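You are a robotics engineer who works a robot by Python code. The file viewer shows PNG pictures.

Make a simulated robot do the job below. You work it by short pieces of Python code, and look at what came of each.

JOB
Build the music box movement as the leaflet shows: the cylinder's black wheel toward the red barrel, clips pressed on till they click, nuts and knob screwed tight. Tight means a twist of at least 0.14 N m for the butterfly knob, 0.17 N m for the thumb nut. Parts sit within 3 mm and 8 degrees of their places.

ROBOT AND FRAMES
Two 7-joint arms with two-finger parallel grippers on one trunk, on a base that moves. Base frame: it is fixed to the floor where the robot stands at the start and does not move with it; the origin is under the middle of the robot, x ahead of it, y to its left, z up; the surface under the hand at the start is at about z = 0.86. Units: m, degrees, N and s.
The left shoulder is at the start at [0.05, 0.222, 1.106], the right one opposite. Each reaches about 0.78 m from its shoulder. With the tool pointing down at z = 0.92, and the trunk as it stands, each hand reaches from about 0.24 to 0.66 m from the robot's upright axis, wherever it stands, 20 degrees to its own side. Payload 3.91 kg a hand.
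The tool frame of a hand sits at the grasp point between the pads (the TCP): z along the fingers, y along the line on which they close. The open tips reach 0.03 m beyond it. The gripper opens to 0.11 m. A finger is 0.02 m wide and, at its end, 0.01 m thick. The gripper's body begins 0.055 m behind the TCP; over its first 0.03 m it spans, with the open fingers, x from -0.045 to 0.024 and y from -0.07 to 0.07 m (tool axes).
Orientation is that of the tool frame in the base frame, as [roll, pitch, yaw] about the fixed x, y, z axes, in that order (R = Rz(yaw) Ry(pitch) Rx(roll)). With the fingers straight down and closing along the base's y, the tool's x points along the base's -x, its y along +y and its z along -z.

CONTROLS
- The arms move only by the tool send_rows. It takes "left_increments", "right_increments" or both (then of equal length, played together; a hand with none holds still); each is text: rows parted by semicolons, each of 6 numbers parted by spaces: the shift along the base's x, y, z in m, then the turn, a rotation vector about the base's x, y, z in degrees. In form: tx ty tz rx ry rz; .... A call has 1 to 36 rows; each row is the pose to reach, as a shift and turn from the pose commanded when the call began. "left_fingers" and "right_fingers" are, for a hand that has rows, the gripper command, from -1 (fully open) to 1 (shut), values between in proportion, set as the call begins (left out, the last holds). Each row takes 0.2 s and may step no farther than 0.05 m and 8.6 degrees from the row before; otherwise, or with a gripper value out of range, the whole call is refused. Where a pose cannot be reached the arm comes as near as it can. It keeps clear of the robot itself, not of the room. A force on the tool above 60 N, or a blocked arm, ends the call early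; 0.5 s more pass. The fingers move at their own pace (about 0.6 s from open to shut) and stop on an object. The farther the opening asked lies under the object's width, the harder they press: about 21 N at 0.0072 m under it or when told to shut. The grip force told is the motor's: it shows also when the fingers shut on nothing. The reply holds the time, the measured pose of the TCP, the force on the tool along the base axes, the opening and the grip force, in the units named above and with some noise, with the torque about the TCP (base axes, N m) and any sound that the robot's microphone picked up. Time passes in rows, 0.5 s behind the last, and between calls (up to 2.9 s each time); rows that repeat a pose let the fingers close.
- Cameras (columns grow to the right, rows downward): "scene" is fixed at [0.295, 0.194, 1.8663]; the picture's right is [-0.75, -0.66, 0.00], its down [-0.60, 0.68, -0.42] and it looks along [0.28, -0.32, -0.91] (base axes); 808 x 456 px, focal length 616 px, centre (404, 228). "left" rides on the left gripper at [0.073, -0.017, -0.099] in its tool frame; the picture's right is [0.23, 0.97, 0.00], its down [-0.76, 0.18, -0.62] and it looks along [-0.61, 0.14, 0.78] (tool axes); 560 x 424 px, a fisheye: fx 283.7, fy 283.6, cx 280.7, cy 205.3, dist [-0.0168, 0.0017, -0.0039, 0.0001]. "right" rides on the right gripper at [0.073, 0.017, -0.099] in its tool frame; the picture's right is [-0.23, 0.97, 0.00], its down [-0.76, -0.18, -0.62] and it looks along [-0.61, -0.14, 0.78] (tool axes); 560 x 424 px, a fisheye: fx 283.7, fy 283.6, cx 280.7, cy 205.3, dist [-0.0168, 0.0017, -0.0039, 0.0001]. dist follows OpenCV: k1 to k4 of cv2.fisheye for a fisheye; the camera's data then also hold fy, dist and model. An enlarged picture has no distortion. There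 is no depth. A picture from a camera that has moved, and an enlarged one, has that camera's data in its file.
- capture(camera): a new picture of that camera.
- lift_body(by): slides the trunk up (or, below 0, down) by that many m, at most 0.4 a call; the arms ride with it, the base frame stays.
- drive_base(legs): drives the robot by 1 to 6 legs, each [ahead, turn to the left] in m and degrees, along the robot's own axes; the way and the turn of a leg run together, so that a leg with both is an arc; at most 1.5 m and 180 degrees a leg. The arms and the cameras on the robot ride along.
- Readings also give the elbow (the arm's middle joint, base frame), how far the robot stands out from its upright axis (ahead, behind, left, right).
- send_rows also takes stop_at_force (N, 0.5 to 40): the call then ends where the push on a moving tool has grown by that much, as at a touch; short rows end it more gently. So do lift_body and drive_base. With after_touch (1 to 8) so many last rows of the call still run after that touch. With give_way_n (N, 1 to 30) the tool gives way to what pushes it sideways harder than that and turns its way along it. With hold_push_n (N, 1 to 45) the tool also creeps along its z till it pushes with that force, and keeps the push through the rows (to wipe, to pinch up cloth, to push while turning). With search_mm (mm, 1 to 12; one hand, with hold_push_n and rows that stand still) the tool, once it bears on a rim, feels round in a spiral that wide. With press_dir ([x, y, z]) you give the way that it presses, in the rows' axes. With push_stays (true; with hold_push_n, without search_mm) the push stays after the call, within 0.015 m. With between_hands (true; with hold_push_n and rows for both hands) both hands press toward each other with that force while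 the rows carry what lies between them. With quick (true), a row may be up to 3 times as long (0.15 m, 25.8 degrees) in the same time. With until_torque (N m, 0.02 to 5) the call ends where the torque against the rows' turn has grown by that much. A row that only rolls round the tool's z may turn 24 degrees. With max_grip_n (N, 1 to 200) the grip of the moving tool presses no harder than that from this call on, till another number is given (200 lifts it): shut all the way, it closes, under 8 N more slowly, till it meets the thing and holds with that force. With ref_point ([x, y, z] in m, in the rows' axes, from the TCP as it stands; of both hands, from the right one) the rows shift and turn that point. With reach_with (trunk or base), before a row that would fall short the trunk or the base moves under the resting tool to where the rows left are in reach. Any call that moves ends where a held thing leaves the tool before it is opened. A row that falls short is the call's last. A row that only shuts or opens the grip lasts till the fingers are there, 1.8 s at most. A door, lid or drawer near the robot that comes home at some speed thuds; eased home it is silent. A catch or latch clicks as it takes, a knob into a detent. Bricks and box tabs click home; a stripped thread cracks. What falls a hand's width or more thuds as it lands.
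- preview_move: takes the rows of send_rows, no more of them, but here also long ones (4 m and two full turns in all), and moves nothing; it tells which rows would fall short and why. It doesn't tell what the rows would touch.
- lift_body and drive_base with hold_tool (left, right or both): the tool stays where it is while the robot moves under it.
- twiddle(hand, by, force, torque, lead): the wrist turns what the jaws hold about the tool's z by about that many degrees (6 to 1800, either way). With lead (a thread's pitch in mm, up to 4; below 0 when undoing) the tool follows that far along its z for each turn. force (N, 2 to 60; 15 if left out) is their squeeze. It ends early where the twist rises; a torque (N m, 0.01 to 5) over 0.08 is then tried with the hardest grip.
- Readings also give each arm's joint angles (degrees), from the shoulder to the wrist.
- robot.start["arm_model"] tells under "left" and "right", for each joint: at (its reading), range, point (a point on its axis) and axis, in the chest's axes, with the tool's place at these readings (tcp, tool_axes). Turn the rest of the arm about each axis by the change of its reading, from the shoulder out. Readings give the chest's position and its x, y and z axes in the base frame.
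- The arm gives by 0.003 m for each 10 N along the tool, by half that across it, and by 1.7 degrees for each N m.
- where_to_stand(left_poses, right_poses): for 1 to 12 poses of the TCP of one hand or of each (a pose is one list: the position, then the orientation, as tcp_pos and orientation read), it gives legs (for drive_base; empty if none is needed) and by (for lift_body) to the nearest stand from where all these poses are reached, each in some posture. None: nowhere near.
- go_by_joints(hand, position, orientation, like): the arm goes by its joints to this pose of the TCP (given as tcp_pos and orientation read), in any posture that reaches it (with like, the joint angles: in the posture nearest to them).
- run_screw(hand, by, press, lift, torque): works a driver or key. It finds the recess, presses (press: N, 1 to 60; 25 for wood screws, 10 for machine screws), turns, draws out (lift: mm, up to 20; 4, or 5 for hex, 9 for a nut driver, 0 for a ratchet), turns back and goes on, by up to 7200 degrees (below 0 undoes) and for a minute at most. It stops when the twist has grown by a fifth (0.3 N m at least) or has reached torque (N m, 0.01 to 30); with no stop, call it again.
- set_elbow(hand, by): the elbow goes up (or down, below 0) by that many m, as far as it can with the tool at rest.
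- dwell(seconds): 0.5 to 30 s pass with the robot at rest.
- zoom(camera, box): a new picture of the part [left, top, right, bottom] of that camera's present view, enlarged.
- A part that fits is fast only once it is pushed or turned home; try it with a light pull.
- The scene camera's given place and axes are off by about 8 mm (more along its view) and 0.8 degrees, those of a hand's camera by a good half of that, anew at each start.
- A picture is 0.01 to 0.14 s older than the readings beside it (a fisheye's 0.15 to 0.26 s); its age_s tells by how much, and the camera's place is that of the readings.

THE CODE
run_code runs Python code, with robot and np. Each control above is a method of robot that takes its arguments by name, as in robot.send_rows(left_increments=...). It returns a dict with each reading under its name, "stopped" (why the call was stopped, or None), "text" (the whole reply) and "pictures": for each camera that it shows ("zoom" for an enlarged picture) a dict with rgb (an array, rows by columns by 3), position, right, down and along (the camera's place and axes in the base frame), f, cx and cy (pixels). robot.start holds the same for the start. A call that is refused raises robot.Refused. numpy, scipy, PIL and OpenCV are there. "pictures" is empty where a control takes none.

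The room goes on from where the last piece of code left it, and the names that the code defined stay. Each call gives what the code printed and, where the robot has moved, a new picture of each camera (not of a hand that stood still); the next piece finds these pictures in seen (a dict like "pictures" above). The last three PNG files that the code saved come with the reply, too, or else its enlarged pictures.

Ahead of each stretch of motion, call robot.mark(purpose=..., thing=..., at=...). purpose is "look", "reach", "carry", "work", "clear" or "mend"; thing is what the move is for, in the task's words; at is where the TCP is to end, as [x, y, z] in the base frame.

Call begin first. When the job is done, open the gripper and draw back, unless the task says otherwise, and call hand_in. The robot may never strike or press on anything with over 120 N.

Request:
begin()

```text
The code runs in /workdir/runs/start0.
time_s: 0.0
left_tcp_pos: [0.3944, 0.0898, 1.1432]
left_orientation: [-179.8, 0.0, -179.9]
left_contact_force: [-0.4, -0.7, 0.1]
left_torque: [0.0, 0.02, 0.02]
left_width: 0.11
left_grasp_force: 0.0
left_joint angles: [115.7, 27.1, -79.6, 92.9, -64.6, 109.6, -107.5]
left_elbow: [0.2947, 0.3382, 1.2305]
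right_tcp_pos: [0.3552, -0.1914, 1.1322]
right_orientation: [179.9, 0.0, 179.8]
right_contact_force: [-0.9, -0.3, 0.3]
right_torque: [0.0, -0.03, -0.02]
right_width: 0.11
right_grasp_force: 0.1
right_joint angles: [111.4, 46.8, -72.6, 108.4, -63.4, 115.2, -110.0]
right_elbow: [0.2476, -0.4267, 1.1874]
trunk travel left (down, up): [-0.348, 0.134]
robot x, y, heading: [-0.001, 0.0016, -0.3]
stands out: [0.439, 0.293, 0.405, 0.494]
chest position: [-0.0009, -0.0009, 1.1065]
chest axes: [[1.0, 0.0, 0.0], [0.0, 1.0, 0.0], [0.0, 0.0, 1.0]]
at 0 s; pictures: scene, right, left
```

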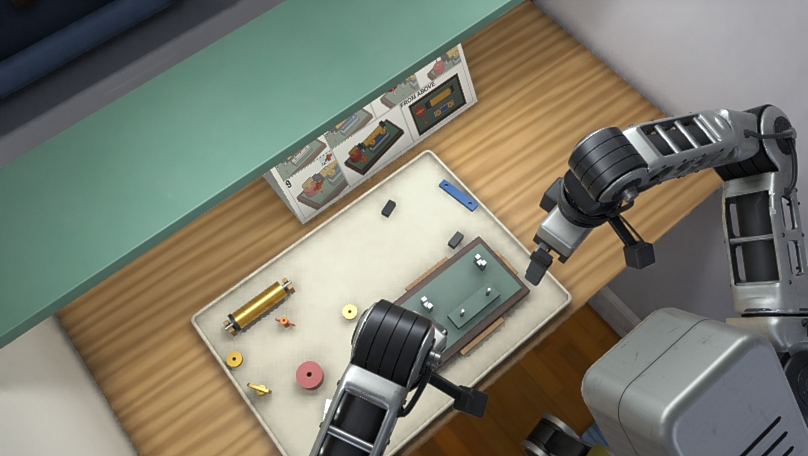

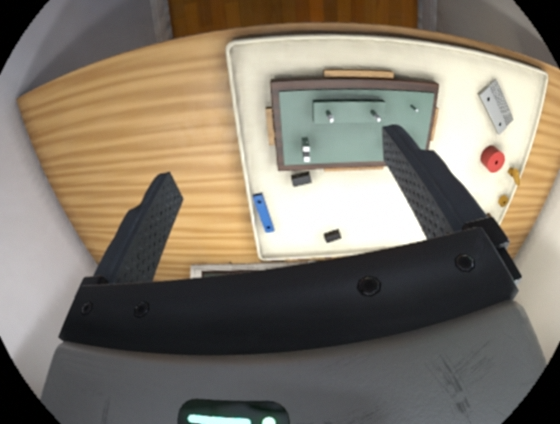

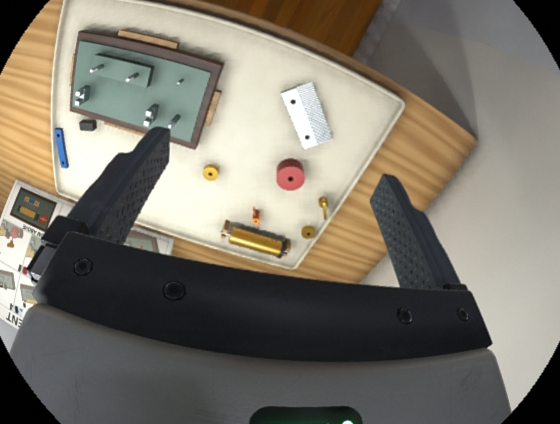

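```python
from PIL import Image
print(robot.start.keys())
for k,v in robot.start['pictures'].items():
    print(k,{a:(b if a!='rgb' else b.shape) for a,b in v.items()})
print(robot.start['arm_model'])
r=robot.zoom(camera='scene',box=[260,30,490,230])
print(r['text'])
z=r['pictures']['zoom']; print({a:(b if a!='rgb' else b.shape) for a,b in z.items()})
Image.fromarray(z['rgb']).save('a.png')
r=robot.zoom(camera='left',box=[0,170,180,340]);Image.fromarray(r['pictures']['zoom']['rgb']).save('b.png')
```

```text
dict_keys(['stopped', 'text', 'time_s', 'left_tcp_pos', 'left_orientation', 'left_contact_force', 'left_torque', 'left_width', 'left_grasp_force', 'left_joint angles', 'left_elbow', 'right_tcp_pos', 'right_orientation', 'right_contact_force', 'right_torque', 'right_width', 'right_grasp_force', 'right_joint angles', 'right_elbow', 'trunk travel left (down, up)', 'robot x, y, heading', 'stands out', 'chest position', 'chest axes', 'pictures', 'arm_model'])
scene {'position': array([0.295 , 0.194 , 1.8663]), 'right': array([-0.7491, -0.6625,  0.    ]), 'down': array([-0.6005,  0.679 , -0.4224]), 'along': array([ 0.2798, -0.3164, -0.9064]), 'f': 616.3, 'cx': 404.0, 'cy': 228.0, 'age_s': 0.017, 'rgb': (456, 808, 3)}
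right {'position': array([ 0.2815, -0.174 ,  1.2313]), 'right': array([0.2286, 0.9735, 0.0015]), 'down': array([ 0.7629, -0.18  ,  0.6209]), 'along': array([ 0.6048, -0.1408, -0.7839]), 'f': 283.7, 'cx': 280.7, 'cy': 205.3, 'fy': 283.6, 'dist': array([-0.0168,  0.0017, -0.0039,  0.0001]), 'model': 'fisheye', 'age_s': 0.23, 'rgb': (424, 560, 3)}
left {'position': array([0.3195, 0.0736, 1.2422]), 'right': array([-0.2284,  0.9736, -0.0019]), 'down': array([0.7613, 0.1798, 0.6231]), 'along': array([ 0.607 ,  0.1408, -0.7821]), 'f': 283.7, 'cx': 280.7, 'cy': 205.3, 'fy': 283.6, 'dist': array([-0.0168,  0.0017, -0.0039,  0.0001]), 'model': 'fisheye', 'age_s': 0.19, 'rgb': (424, 560, 3)}
{'left': {'at': [115.72, 27.11, -79.63, 92.87, -64.62, 109.63, -107.51], 'range': [[-66.0, 170.0], [-23.0, 147.0], [-147.0, 147.0], [2.0, 144.0], [-164.0, 164.0], [-115.0, 115.0], [-172.0, 172.0]], 'point': [[0.05, 0.1578, 0.0], [0.05, 0.2222, 0.0], [0.1216, 0.2629, 0.0345], [0.2952, 0.3403, 0.1221], [0.3378, 0.2659, 0.1612], [0.3936, 0.0901, 0.2272], [0.3936, 0.0901, 0.1722]], 'axis': [[0.0, -1.0, 0.0], [-0.434, 0.0, 0.9009], [-0.8019, -0.4557, -0.3864], [0.5009, -0.1603, -0.8506], [-0.285, 0.8973, -0.3369], [0.953, 0.3028, 0.0003], [-0.0006, 0.0009, 1.0]], 'slides': [False, False, False, False, False, False, False], 'tcp': [0.3937, 0.0899, 0.0372], 'tool_axes': [[-1.0, -0.002, -0.0006], [-0.002, 1.0, -0.0009], [0.0006, -0.0009, -1.0]]}, 'right': {'at': [111.4, 46.83, -72.63, 108.38, -63.36, 115.16, -110.01], 'range': [[-66.0, 170.0], [-23.0, 147.0], [-147.0, 147.0], [2.0, 144.0], [-164.0, 164.0], [-115.0, 115.0], [-172.0, 172.0]], 'point': [[0.05, -0.1578, 0.0], [0.05, -0.2222, 0.0], [0.1069, -0.2874, 0.0223], [0.2504, -0.4262, 0.0849], [0.2945, -0.3577, 0.1323], [0.3554, -0.1913, 0.2157], [0.3553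, -0.1912, 0.1607]], 'axis': [[0.0, -1.0, 0.0], [0.3648, 0.0, -0.9311], [0.637, -0.7293, 0.2496], [-0.5509, -0.2042, 0.8092], [0.3108, 0.8496, 0.426], [-0.9393, 0.343, 0.0012], [-0.0008, 0.0013, -1.0]], 'slides': [False, False, False, False, False, False, False], 'tcp': [0.3552, -0.191, 0.0257], 'tool_axes': [[-1.0, 0.0009, 0.0008], [0.0009, 1.0, 0.0013], [-0.0008, 0.0013, -1.0]]}}
2.28 times; it has an f, cx and cy of its own
{'position': array([0.295 , 0.194 , 1.8663]), 'right': array([-0.7491, -0.6625,  0.    ]), 'down': array([-0.6005,  0.679 , -0.4224]), 'along': array([ 0.2798, -0.3164, -0.9064]), 'f': 1405.1, 'cx': 470.1, 'cy': 451.4, 'age_s': 0.017, 'rgb': (456, 808, 3)}
at 0 s; pictures: a.png, b.png
```

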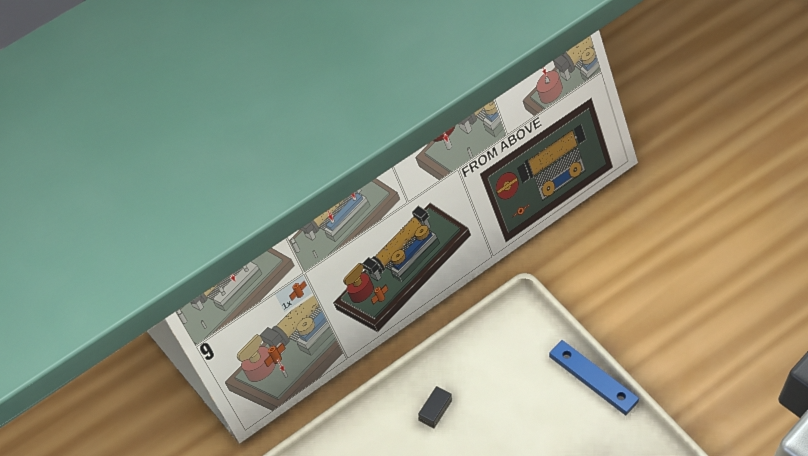

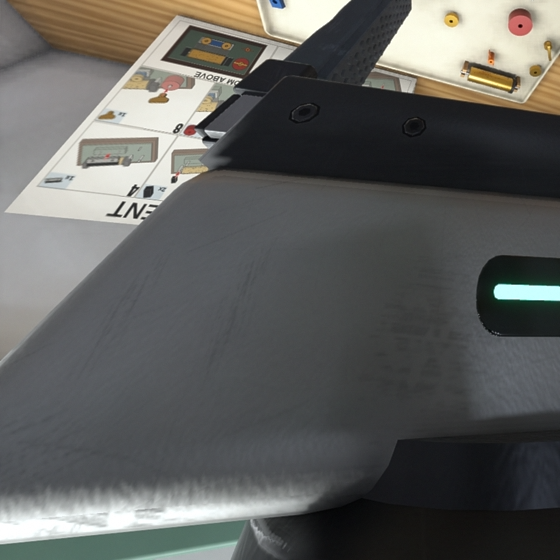

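```python
import cv2
from scipy.spatial.transform import Rotation as Rot
def ray(p,u,v):
    if p.get('model')=='fisheye':
        K=np.array([[p['f'],0,p['cx']],[0,p['fy'],p['cy']],[0,0,1]])
        xd=(u-p['cx'])/p['f']; yd=(v-p['cy'])/p['fy']; td=np.hypot(xd,yd); t=td
        k=p['dist']
        for i in range(20):
            t=td/(1+k[0]*t**2+k[1]*t**4+k[2]*t**6+k[3]*t**8)
        s=np.sin(t)/max(td,1e-9)
        d=xd*s*p['right']+yd*s*p['down']+np.cos(t)*p['along']
    else:
        d=(u-p['cx'])/p['f']*p['right']+(v-p['cy'])/p.get('fy',p['f'])*p['down']+p['along']
    return np.array(p['position']),d/np.linalg.norm(d)
def onz(p,u,v,z):
    o,d=ray(p,u,v); return o+d*(z-o[2])/d[2]
def proj(p,X):
    d=np.array(X)-p['position']; x=d@p['right'];y=d@p['down'];zz=d@p['along']
    if p.get('model')=='fisheye':
        r=np.hypot(x,y); t=np.arctan2(r,zz);k=p['dist']
        td=t*(1+k[0]*t**2+k[1]*t**4+k[2]*t**6+k[3]*t**8)
        return np.array([p['cx']+p['f']*td*x/r,p['cy']+p['fy']*td*y/r])
    return np.array([p['cx']+p['f']*x/zz,p['cy']+p.get('fy',p['f'])*y/zz])
def tri(obs):
    A=np.zeros((3,3));b=np.zeros(3);rs=[]
    for p,u,v in obs:
        o,d=ray(p,u,v);M=np.eye(3)-np.outer(d,d);A+=M;b+=M@o;rs.append((o,M))
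    X=np.linalg.solve(A,b)
    return X,[round(float(np.linalg.norm(M@(X-o)))*1000,2) for o,M in rs]
Z={}
def zoom(name,cam,box):
    r=robot.zoom(camera=cam,box=[int(b) for b in box]); z=r['pictures']['zoom']; Z[name]=z
    Image.fromarray(z['rgb']).save(name+'.png'); return z
np.set_printoptions(precision=4,suppress=True)
S0=robot.start['pictures']
zoom('s1','scene',[210,265,370,405]);zoom('s2','scene',[380,225,540,365]);zoom('s3','scene',[320,70,480,190])
for n,(u,v) in dict(leafBL=(303,223),leafBR=(478,100),cyl=(260,305),red=(309,375),bar=(459,196),clip1=(388,208),clip2=(456,240),plate=(470,290)).items():
    print(n,onz(S0['scene'],u,v,0.86))
```

```text
leafBL [ 0.7491 -0.0437  0.86  ]
leafBR [ 0.6817 -0.466   0.86  ]
cyl [0.6935 0.1135 0.86  ]
red [0.5468 0.1417 0.86  ]
bar [ 0.5728 -0.2734  0.86  ]
clip1 [ 0.6543 -0.1681  0.86  ]
clip2 [ 0.5204 -0.2011  0.86  ]
plate [ 0.4426 -0.1443  0.86  ]
at 0 s; pictures: s1.png, s2.png, s3.png
```

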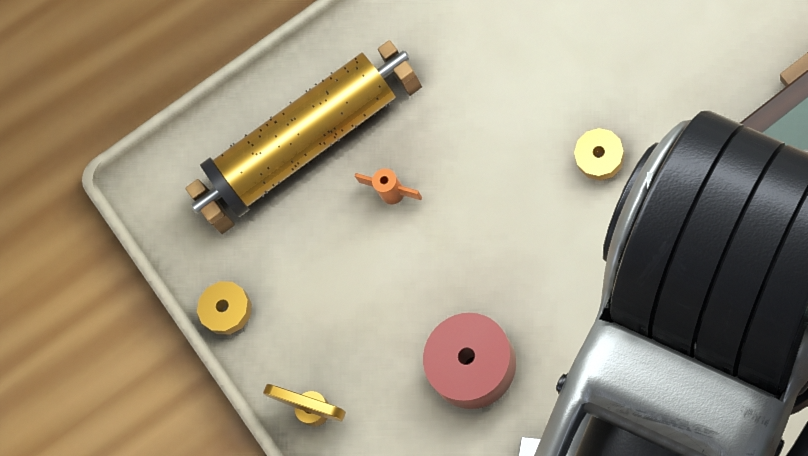

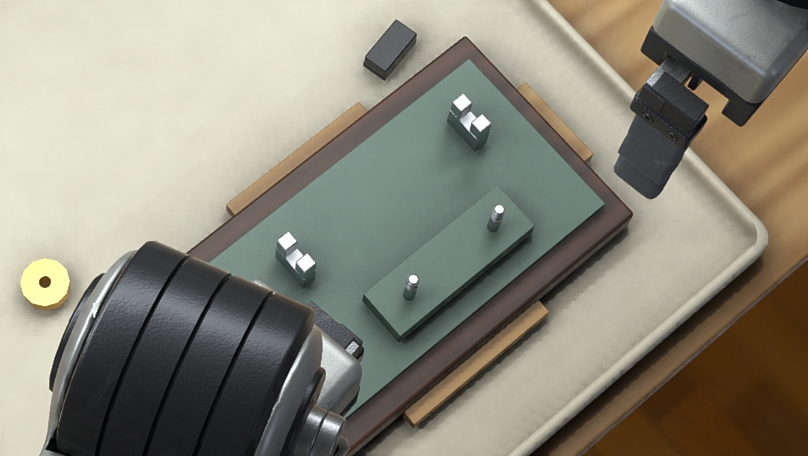

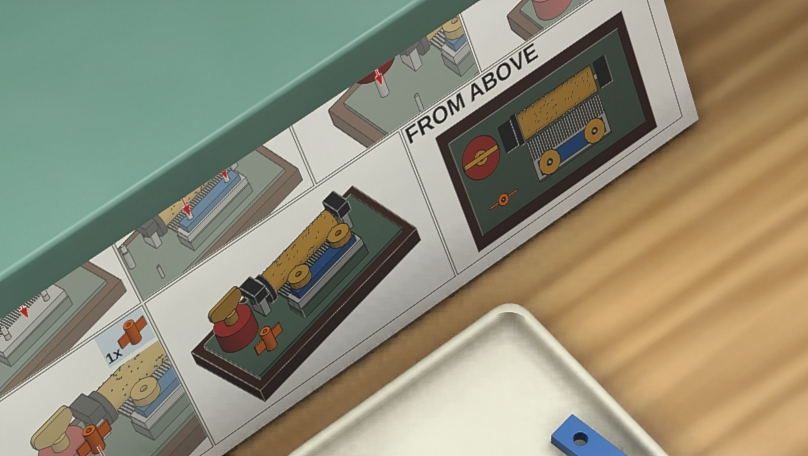

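```python
zoom('l1','left',[60,15,230,185]);zoom('l2','left',[200,135,340,275]);zoom('r1','right',[255,40,445,230])
```

```text
at 0 s; pictures: l1.png, l2.png, r1.png
```

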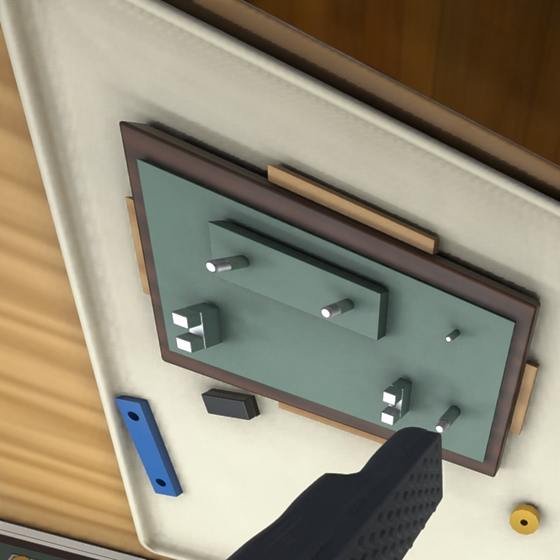

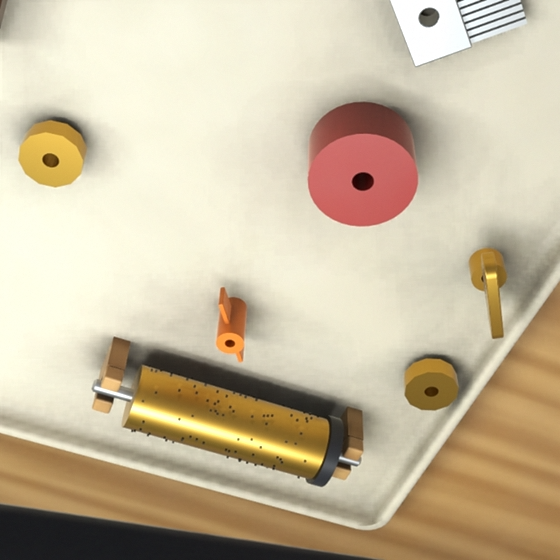

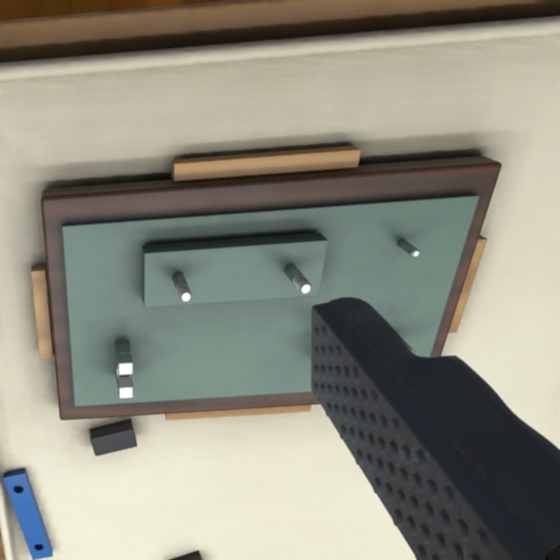

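```python
zoom('l3','left',[262,70,352,160]);zoom('r2','right',[245,155,350,260]);zoom('l4','left',[50,70,130,150])
```

```text
at 0 s; pictures: l3.png, r2.png, l4.png
```

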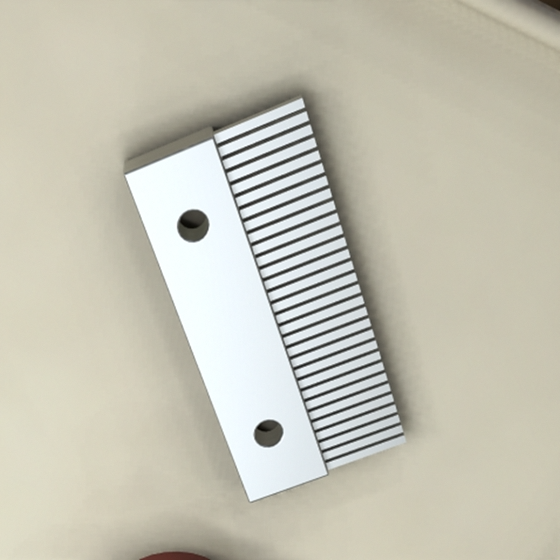

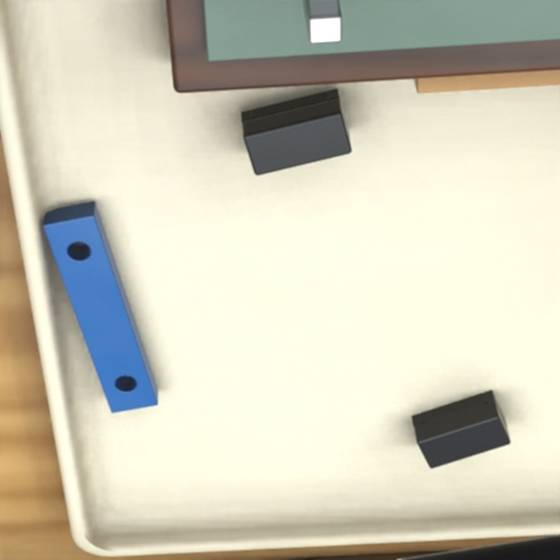

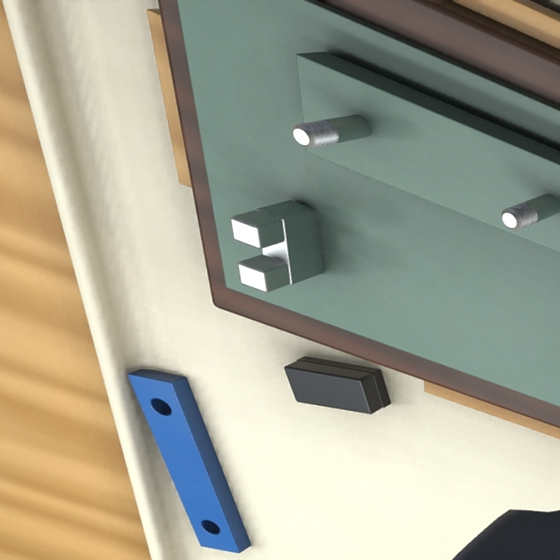

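```python
print('studR',tri([(Z['s2'],499,209),(Z['l1'],211,266),(Z['r1'],186,297)]))
print('studL',tri([(Z['s2'],413,279),(Z['l1'],326,313),(Z['r1'],305,288)]))
print('forkR near',tri([(Z['s2'],481,123),(Z['l1'],180,318),(Z['r1'],125.5,369)]))
print('forkR far',tri([(Z['s2'],462,103),(Z['l1'],184,344),(Z['r1'],126,392)]))
print('forkL near',tri([(Z['s2'],306,263),(Z['l1'],389,397)]))
print('forkL far',tri([(Z['s2'],288,241),(Z['l1'],387,418)]))
print('green corner NR',tri([(Z['s2'],605,208),(Z['l1'],137,159),(Z['r1'],63.5,226)]))
print('nut1',tri([(Z['s1'],598.5,151.5),(Z['l2'],50.5,160)]))
print('nut2',tri([(Z['s1'],222,305.5),(Z['l2'],431,391)]))
print('barrel',tri([(Z['s1'],466,355.5),(Z['l2'],362.5,181)]))
print('fan',tri([(Z['s1'],384,180),(Z['l2'],230,343)]))
zoom('a','left',[0,300,120,424]);zoom('b','right',[0,280,120,424]);zoom('c','right',[440,280,560,424])
```

```text
studR (array([ 0.407 , -0.1436,  0.9342]), [3.86, 3.03, 1.09])
studL (array([ 0.4166, -0.0883,  0.9327]), [3.48, 2.93, 1.35])
forkR near (array([ 0.4437, -0.1783,  0.9218]), [4.01, 3.37, 0.75])
forkR far (array([ 0.4579, -0.1805,  0.9219]), [3.86, 3.1, 1.13])
forkL near (array([ 0.4634, -0.0634,  0.921 ]), [3.07, 3.07])
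forkL far (array([ 0.4774, -0.0657,  0.9221]), [2.81, 2.81])
green corner NR (array([ 0.3723, -0.1945,  0.8959]), [4.02, 2.52, 1.7])
nut1 (array([0.5661, 0.0217, 0.8792]), [2.15, 2.15])
nut2 (array([0.6506, 0.203 , 0.8817]), [1.46, 1.46])
barrel (array([0.5413, 0.1413, 0.8884]), [1.08, 1.08])
fan (array([0.6331, 0.1062, 0.8924]), [1.86, 1.86])
at 0 s; pictures: a.png, b.png, c.png
```

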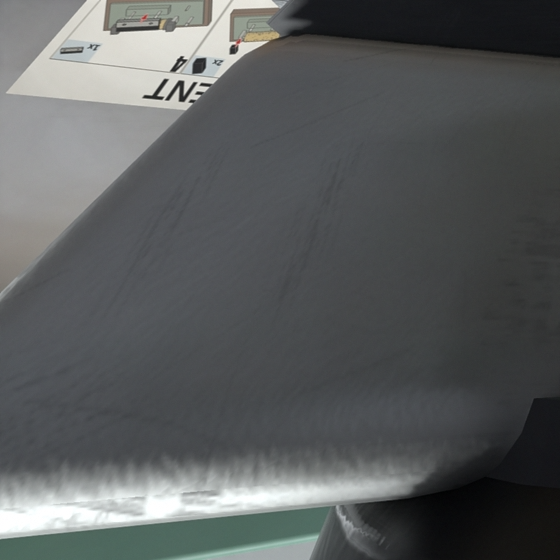

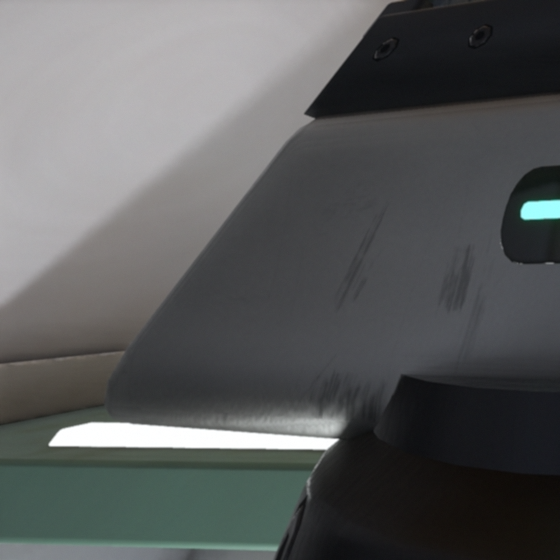

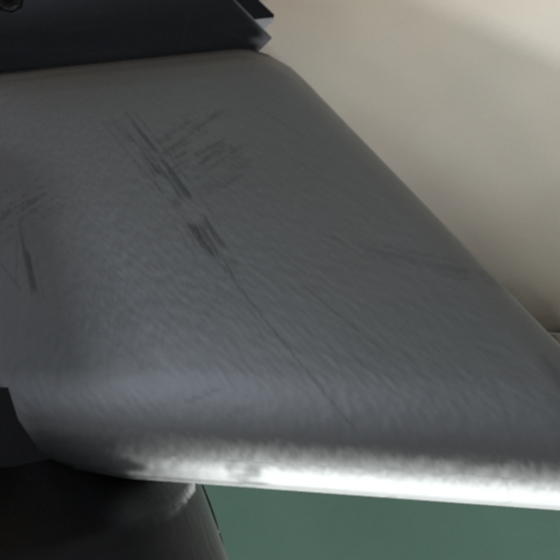

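```python
o,d1=ray(S0['scene'],0,346);_,d2=ray(S0['scene'],522,1)
n=np.cross(d1,d2)
for uv in [(20,464),(280,469)]:
    o2,d=ray(Z['b'],*uv); t=((o-o2)@n)/(d@n); print('shelf',o2+t*d)
# leaflet top right corner
o2,d=ray(Z['a'],7,93); print(o2,d, o2+d*((-0.47-o2[1])/d[1]))
def Rof(e): return Rot.from_euler('xyz',e,degrees=True)
def down(yaw=0,tilt=0,tiltdir=None):
    # yaw 0: closing along base y, camera toward robot. tilt: fingertips lean forward
    return Rot.from_euler('z',yaw,degrees=True)*Rot.from_euler('y',-tilt,degrees=True)*Rof([180,0,180])
CMD={'left':[np.array(robot.start['left_tcp_pos']),Rof(robot.start['left_orientation'])],'right':[np.array(robot.start['right_tcp_pos']),Rof(robot.start['right_orientation'])]}
def rowtxt(hand,poses):
    p0,R0=CMD[hand]
    return '; '.join(' '.join('%.5f'%x for x in list(np.array(p)-p0)+list((R*R0.inv()).as_rotvec(degrees=True))) for p,R in poses)
r=robot.preview_move(right_increments=rowtxt('right',[([0.45,-0.22,1.10],down(0,45))]));print(r['text'])
r=robot.preview_move(right_increments=rowtxt('right',[([0.47,-0.22,1.10],down(5,58))]));print(r['text'])
```

```text
shelf [ 0.5313 -0.5822  1.2885]
shelf [ 0.5548 -0.4366  1.2882]
[0.3195 0.0736 1.2422] [ 0.6606 -0.737  -0.1431] [ 0.8067 -0.47    1.1366]
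every row is in reach
every row is in reach
at 0 s; pictures: scene
```

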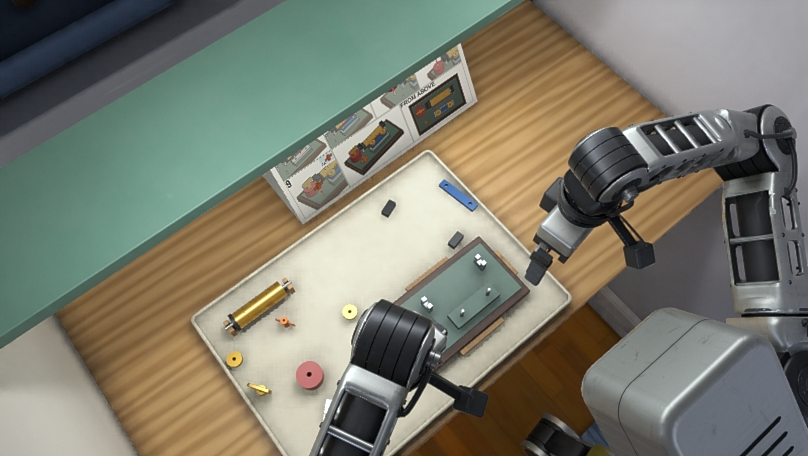

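```python
CAM={}
for h in ['left','right']:
    p=S0[h];R=Rof(robot.start[h+'_orientation']);t=np.array(robot.start[h+'_tcp_pos'])
    CAM[h]={k:R.inv().apply(p[k]) for k in ['right','down','along']};CAM[h]['position']=R.inv().apply(p['position']-t)
    print(h,CAM[h])
def vcam(h,pos,R):
    c=dict(S0[h])
    for k in ['right','down','along']: c[k]=R.apply(CAM[h][k])
    c['position']=np.array(pos)+R.apply(CAM[h]['position']);return c
leaf=np.array([[0.749,-0.044,0.86],[0.682,-0.466,0.86],[0.81,-0.487,1.137],[0.877,-0.065,1.137]])
ims=[]
for pos,R in [([0.44,-0.2,1.12],down(0,45)),([0.45,-0.2,1.11],down(0,52)),([0.45,-0.2,1.10],down(0,60))]:
    c=vcam('right',pos,R);im=S0['right']['rgb'].copy()
    for i in range(4):
        for s in np.linspace(0,1,30):
            u=proj(c,leaf[i]*(1-s)+leaf[(i+1)%4]*s);cv2.circle(im,(int(u[0]),int(u[1])),2,(255,0,0),-1)
    ims.append(im)
Image.fromarray(np.hstack(ims)).save('a.png')
```

```text
left {'right': array([ 0.2267,  0.974 , -0.0015]), 'down': array([-0.7616,  0.1763, -0.6237]), 'along': array([-0.6072,  0.1425,  0.7816]), 'position': array([ 0.0749, -0.0164, -0.0989])}
right {'right': array([-0.2252,  0.9743,  0.0002]), 'down': array([-0.7635, -0.1763, -0.6212]), 'along': array([-0.6053, -0.1401,  0.7837]), 'position': array([ 0.0738,  0.0173, -0.0991])}
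at 0 s; pictures: a.png
```

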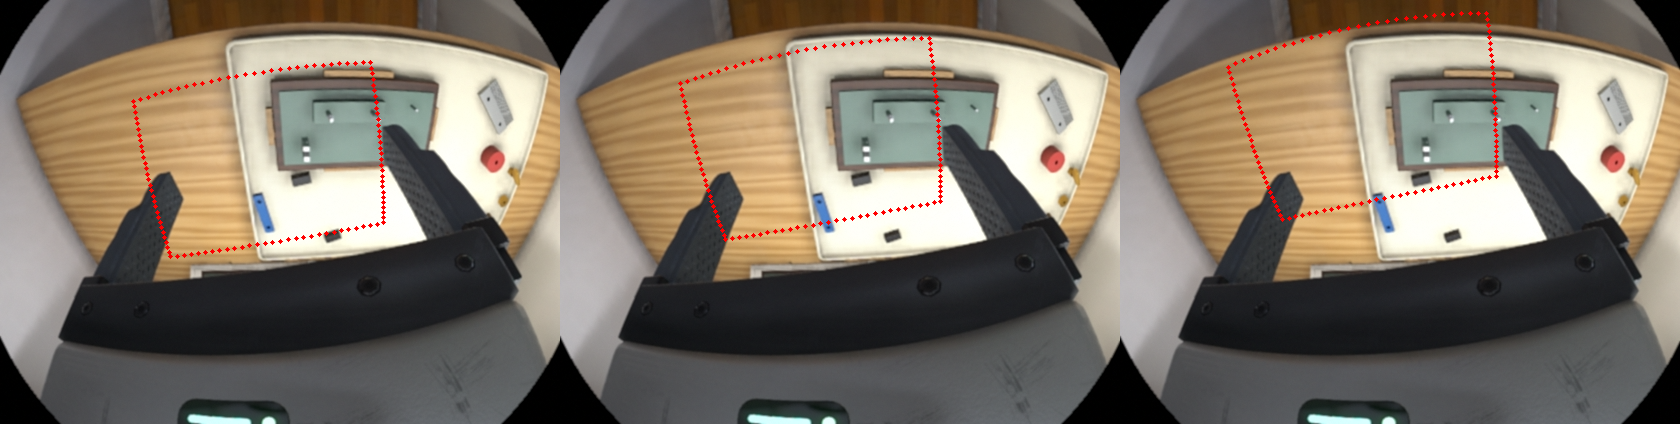

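```python
from scipy.spatial.transform import Slerp
LAST={}
def show(r,hands=('left','right')):
    LAST['r']=r
    print('t',r.get('time_s'),'stopped:',r['stopped'])
    for h in hands:
        print(' ',h,'pos',r[h+'_tcp_pos'],'ori',r[h+'_orientation'],'F',r[h+'_contact_force'],'T',r[h+'_torque'],'w',r[h+'_width'],'g',r[h+'_grasp_force'],'q',r[h+'_joint angles'])
    known=('time_s','left_','right_','trunk','robot x','stands','chest')
    for l in r['text'].split('\n'):
        if not l.startswith(known): print('  >',l)
def path(hand,wps,v=0.03,w=7.0,ease=True,n=None):
    # wps: list of (pos,R); gives rows along the polyline, corners rounded, eased
    P=[CMD[hand][0]]+[np.array(p,float) for p,R in wps];Rs=[CMD[hand][1]]+[R for p,R in wps]
    L=[max(np.linalg.norm(P[i+1]-P[i])/v,np.degrees((Rs[i+1]*Rs[i].inv()).magnitude())/w,1e-6) for i in range(len(wps))]
    S=np.r_[0,np.cumsum(L)];T=S[-1]
    if n is None: n=max(1,int(np.ceil(T+(2 if ease else 0))))
    if ease and n>=4:
        wts=np.ones(n);wts[[0,-1]]=0.33;wts[[1,-2]]=0.7
    else: wts=np.ones(n)
    ss=np.cumsum(wts)/wts.sum()*T
    sl=Slerp(S,Rot.concatenate(Rs));P=np.array(P)
    return [(np.array([np.interp(s,S,P[:,k]) for k in range(3)]),sl(min(s,T))) for s in ss]
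def send(rows,fingers=None,quiet=False,**kw):
    # rows: dict hand->poses
    n=max(len(v) for v in rows.values());a={}
    for h,ps in rows.items():
        ps=list(ps)+[ps[-1]]*(n-len(ps));a[h+'_increments']=rowtxt(h,ps)
        if fingers and h in fingers: a[h+'_fingers']=fingers[h]
    r=robot.send_rows(**a,**kw)
    for h,ps in rows.items():
        if r['stopped'] is None and not any(k in kw for k in ('hold_push_n','give_way_n')): CMD[h]=[np.array(ps[-1][0]),ps[-1][1]]
        else: sync(r,h)
    LAST['r']=r
    if not quiet: show(r,list(rows))
    return r
def sync(r,h): CMD[h]=[np.array(r[h+'_tcp_pos']),Rof(r[h+'_orientation'])]
def W(w): return float(np.clip(1-2*w/0.11,-1,1))
def move(h,wps,f=None,v=0.03,w=7.0,ease=True,**kw):
    return send({h:path(h,wps,v,w,ease)},None if f is None else {h:f},**kw)
robot.mark(purpose='look',thing='leaflet',at=[0.44,-0.2,1.115])
r=move('right',[([0.44,-0.2,1.115],down(-2,46))])
zoom('lf','right',[130,30,400,280])
```

```text
t 2.3 stopped: None
  right pos [0.4387, -0.1992, 1.1147] ori [-179.8, 46.0, 178.1] F [0.6, 0.3, 0.2] T [-0.02, 0.01, 0.04] w 0.11 g 0.1 q [112.9, 56.8, -83.1, 128.5, -108.1, 89.5, -107.4]
  > right joints allow a turn about the tool's z of: [290.0, -60.0]
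at 2 s; pictures: scene, right, lf.png
```

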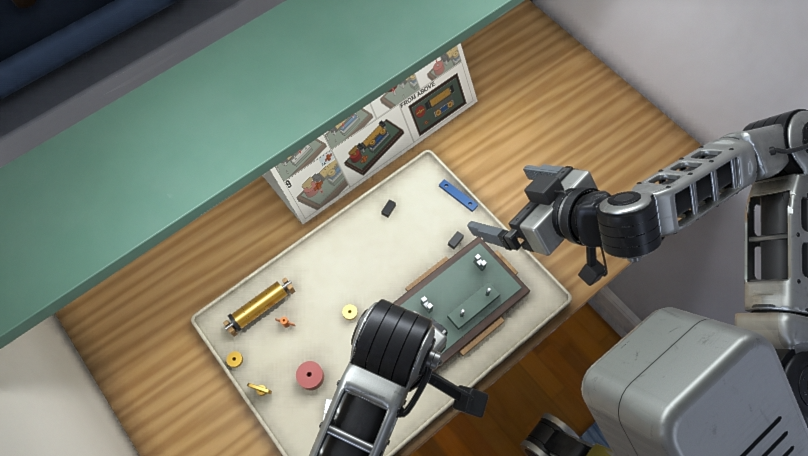

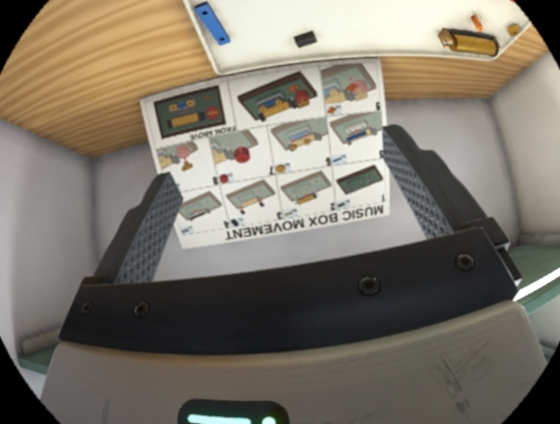

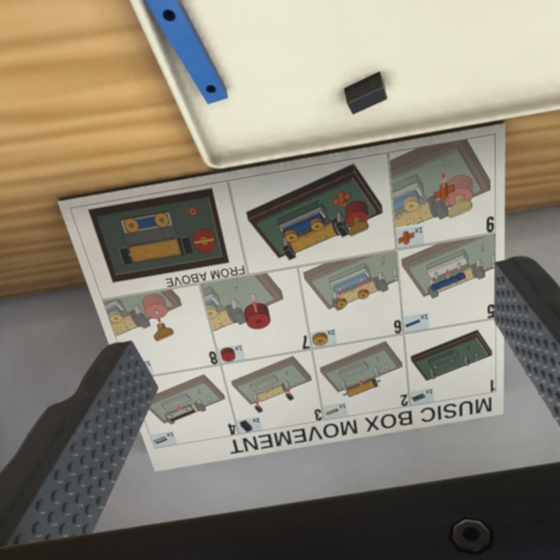

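```python
def zz(cam,c,s):
    r=robot.zoom(camera=cam,box=[int(round(c[0]-s/2)),int(round(c[1]-s/2)),int(round(c[0]-s/2))+s,int(round(c[1]-s/2))+s]);return r['pictures']['zoom']
def mosaic(ims,cols,name):
    while len(ims)%cols: ims.append(np.zeros_like(ims[0]))
    Image.fromarray(np.vstack([np.hstack(ims[i:i+cols]) for i in range(0,len(ims),cols)])).save(name)
cs=[(360,183),(305,192),(250,202),(198,208),(355,137),(300,145),(238,155),(182,160),(350,88),(275,97),(190,112)]
ims=[zz('right',c,70 if i<9 else 90)['rgb'][::-1,::-1] for i,c in enumerate(cs)]
mosaic(ims[:4],2,'a.png');mosaic(ims[4:8],2,'b.png');mosaic(ims[8:],2,'c.png')
```

```text
at 2 s; pictures: a.png, b.png, c.png
```

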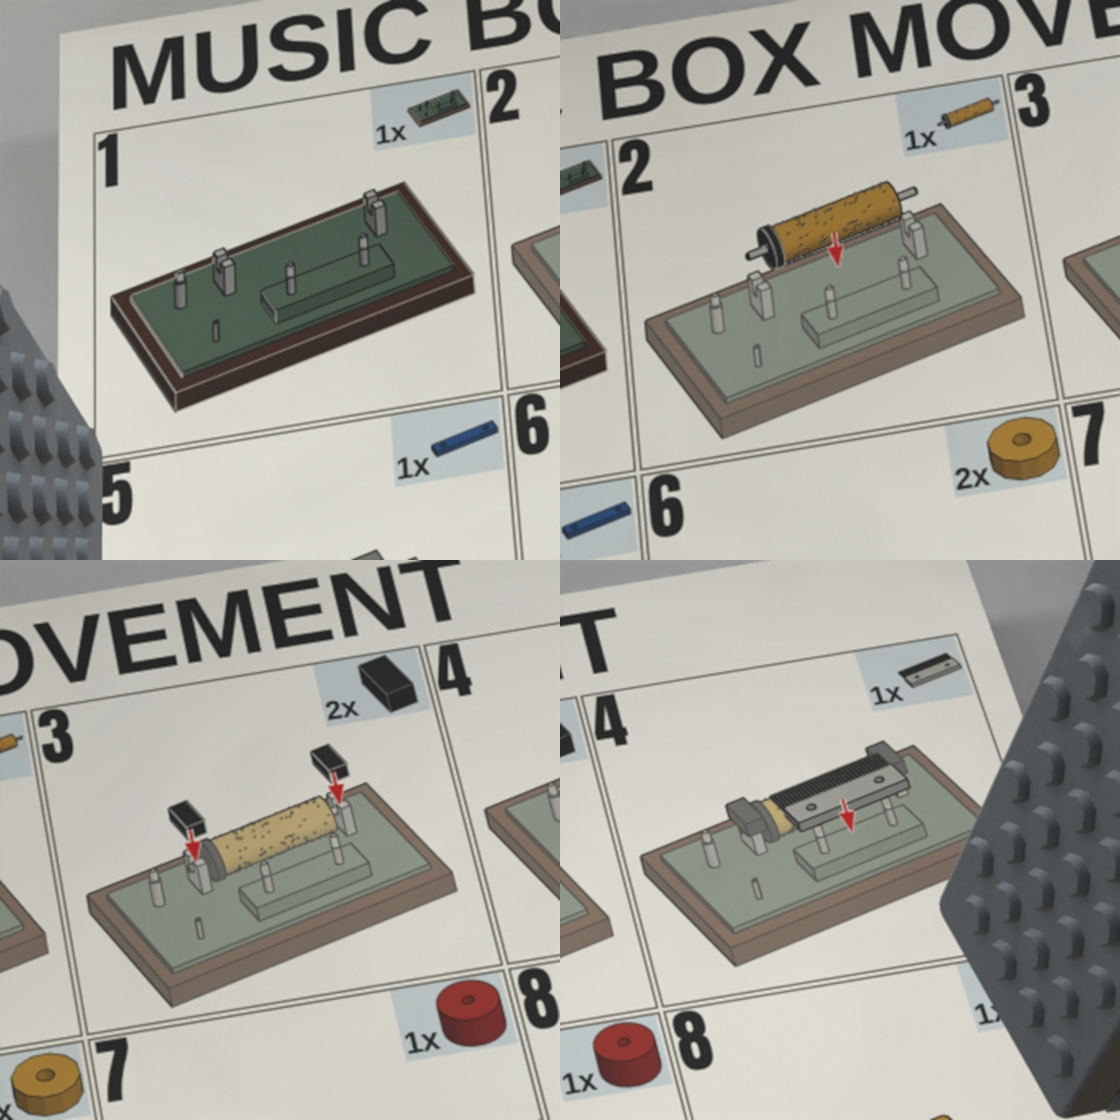

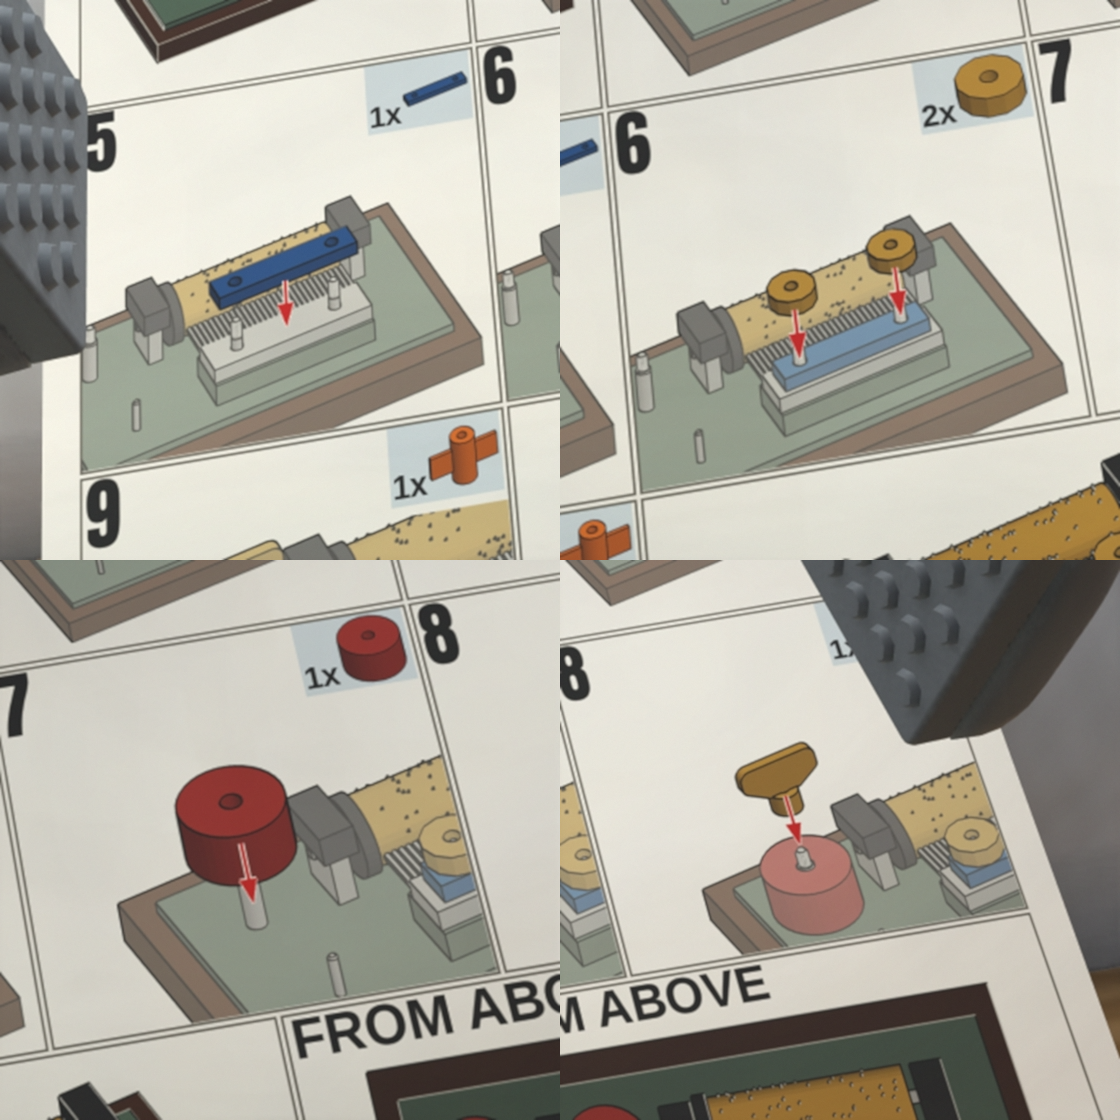

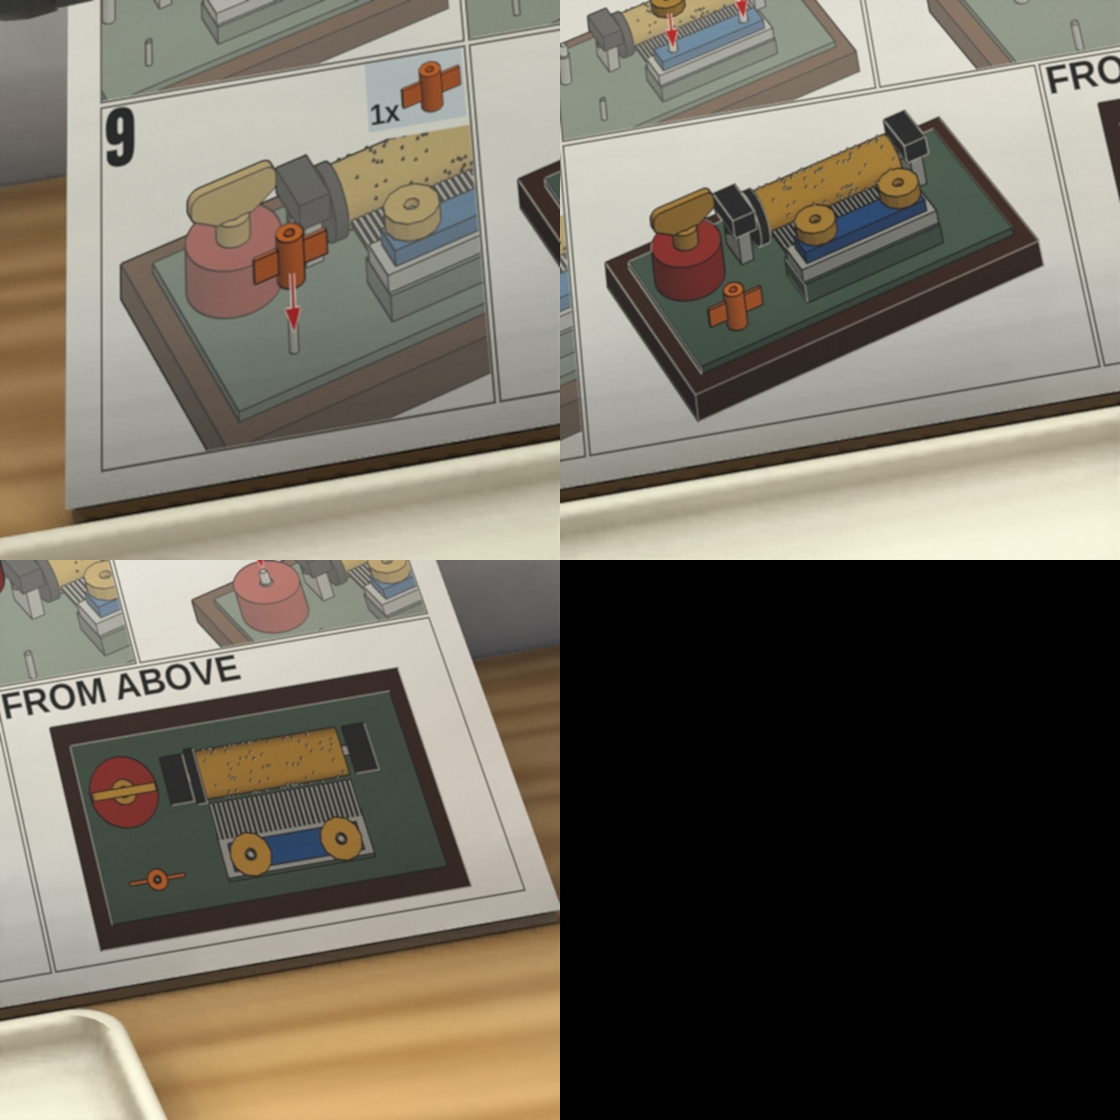

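```python
for i in range(4):
    r=robot.capture(camera='left');p=r['pictures']['left'];print(p['position'],p['along'],r.get('left_tcp_pos'),r.get('left_orientation'))
print(r['text'])
r=robot.capture(camera='right');p=r['pictures']['right'];print(p['position'],p['along'],p['right'])
R=down(-2,46);print(R.inv().apply(p['position']-np.array([0.44,-0.2,1.115])),R.inv().apply(p['along']),R.inv().apply(p['right']))
Z['lfa']=zz('left',(150,150),70);Z['lfb']=zz('left',(395,200),70);Z['rfa']=zz('right',(160,195),70);Z['rfb']=zz('right',(405,150),70)
mosaic([Z[k]['rgb'] for k in ['lfa','lfb','rfa','rfb']],2,'a.png')
print({a:b for a,b in Z['lfa'].items() if a!='rgb'})
```

```text
[0.3195 0.0736 1.2422] [ 0.607   0.1408 -0.7821] None None
[0.3195 0.0736 1.2422] [ 0.607   0.1408 -0.7821] None None
[0.3195 0.0736 1.2422] [ 0.607   0.1408 -0.7821] None None
[0.3195 0.0736 1.2422] [ 0.607   0.1408 -0.7821] None None
taken
[ 0.3183 -0.1779  1.1305] [ 0.9787 -0.1764 -0.105 ] [0.1918 0.968  0.1617]
[ 0.0739  0.0178 -0.0988] [-0.6082 -0.1421  0.781 ] [-0.226   0.9741  0.0013]
{'position': array([0.3195, 0.0736, 1.2422]), 'right': array([-0.2285,  0.9736, -0.002 ]), 'down': array([0.7612, 0.1799, 0.6231]), 'along': array([ 0.607 ,  0.1408, -0.7821]), 'f': 1627.7, 'cx': 1132.7, 'cy': 649.3, 'age_s': 0.183}
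at 2 s; pictures: a.png
```

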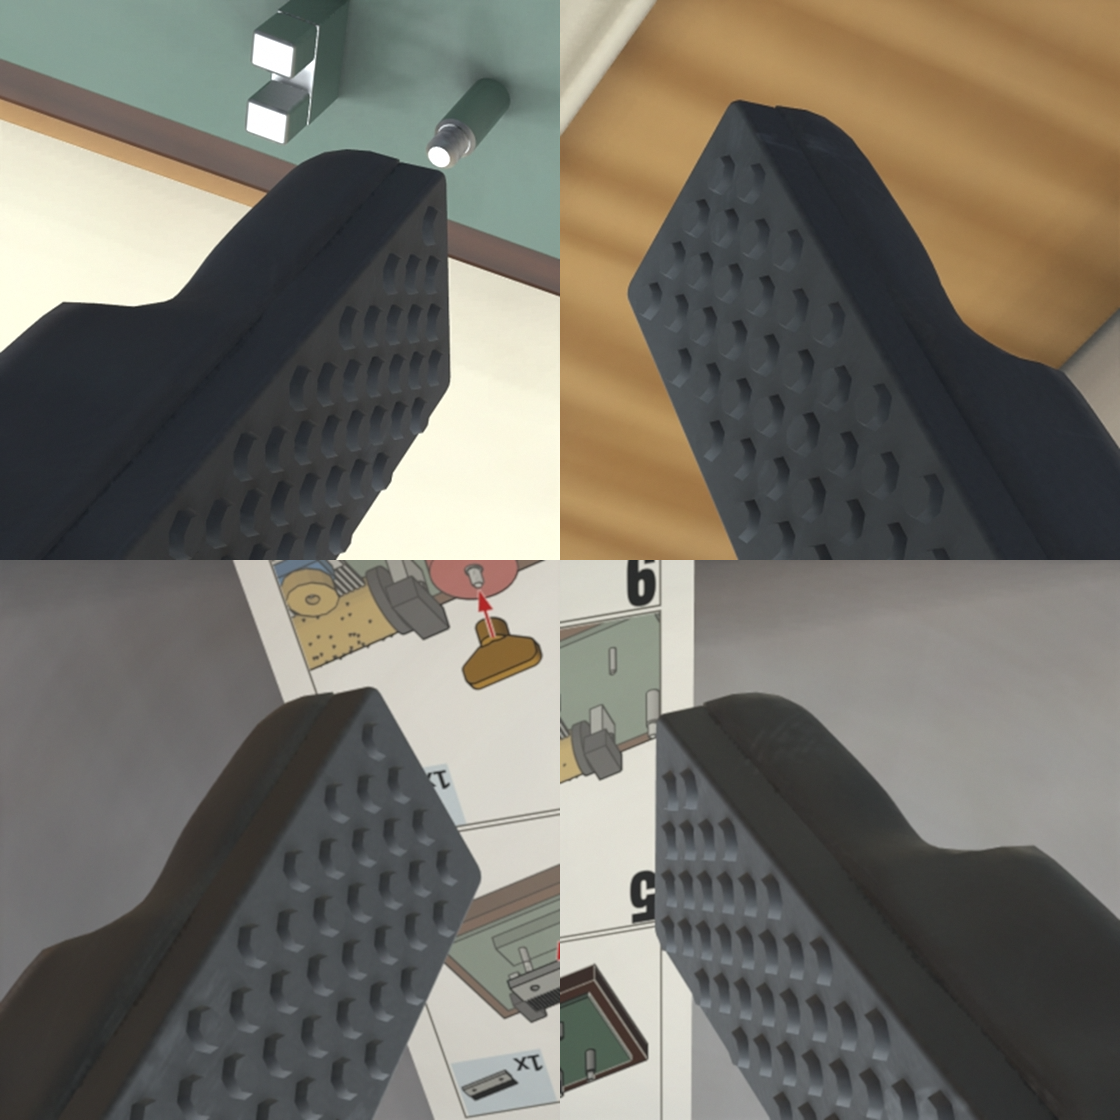

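```python
def mount(h):
    s=-1 if h=='left' else 1;a=np.radians(13)*s;t=np.radians(38.6)
    e=np.array([np.cos(a),np.sin(a),0]);ez=np.array([0,0,1.])
    al=-np.sin(t)*e+np.cos(t)*ez;rt=np.array([-np.sin(a),np.cos(a),0]);dn=np.cross(al,rt)
    return 0.075*e-0.099*ez,np.c_[rt,dn,al]
def camR(p):
    M=np.c_[p['right'],p['down'],p['along']];U,_,Vt=np.linalg.svd(M);return U@Vt
def toolpose(h,p=None):
    if p is None: p=robot.capture(camera=h)['pictures'][h]
    t,M=mount(h);R=Rot.from_matrix(camR(p)@M.T);return p['position']-R.apply(t),R
for h in ['left','right']:
    t,R=toolpose(h,S0[h]);print(h,t,R.as_euler('xyz',degrees=True),'\n',R.as_matrix().T)
    t,R=toolpose(h);print(h,t,R.as_euler('xyz',degrees=True))
FO=[('left','lfa',444,171,1,-1),('left','lfa',451,383,-1,-1),('left','lfb',176,98,1,1),('left','lfb',66,293,-1,1),('right','rfa',375,126,1,-1),('right','rfa',483,317,-1,-1),('right','rfb',98,154,1,1),('right','rfb',95,367,-1,1)]
for h,k,u,v,sx,sy in FO:
    t,R=toolpose(h,Z[k]);o,d=ray(Z[k],u,v);o=R.inv().apply(o-t);d=R.inv().apply(d);print(h,sx,sy,o+d*(0.03-o[2])/d[2])
def zs(c,s=76):
    w=int(round(s*808/456));x=int(round(c[0]-w/2));y=int(round(c[1]-s/2))
    return robot.zoom(camera='scene',box=[x,y,x+w,y+s])['pictures']['zoom']
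for k,c in dict(sA=(268,308),sB=(275,370),sC=(430,212),sD=(468,285)).items(): Z[k]=zs(c,80)
mosaic([Z[k]['rgb'] for k in ['sA','sB','sC','sD']],2,'a.png')
for k,c in dict(lA=(257,232),lB=(305,200),lC=(85,135),lD=(118,75)).items(): Z[k]=zz('left',c,84)
mosaic([Z[k]['rgb'] for k in ['lA','lB','lC','lD']],2,'b.png')
for k,c,s in [('rA',(482,42),84),('rB',(258,64),128)]: Z[k]=zz('right',c,s)
mosaic([Z[k]['rgb'] for k in ['rA','rB']],2,'c.png')
```

```text
left [0.3925 0.0905 1.1431] [-179.8796   -0.0316 -179.7991] 
 [[-1.     -0.0035  0.0006]
 [-0.0035  1.     -0.0021]
 [-0.0005 -0.0021 -1.    ]]
left [0.3925 0.0905 1.1431] [-179.875    -0.0292 -179.7936]
right [ 0.3542 -0.1909  1.132 ] [179.8691  -0.1914 179.7879] 
 [[-1.      0.0037  0.0033]
 [ 0.0037  1.      0.0023]
 [-0.0033  0.0023 -1.    ]]
right [ 0.4396 -0.1992  1.1144] [-179.9781   46.0346  177.9133]
left 1 -1 [ 0.009  -0.0601  0.03  ]
left -1 -1 [-0.0112 -0.0602  0.03  ]
left 1 1 [0.0081 0.0573 0.03  ]
left -1 1 [-0.0125  0.057   0.03  ]
right 1 -1 [ 0.0104 -0.0614  0.03  ]
right -1 -1 [-0.0101 -0.0614  0.03  ]
right 1 1 [0.011  0.0552 0.03  ]
right -1 1 [-0.0086  0.0551  0.03  ]
at 2 s; pictures: a.png, b.png, c.png
```

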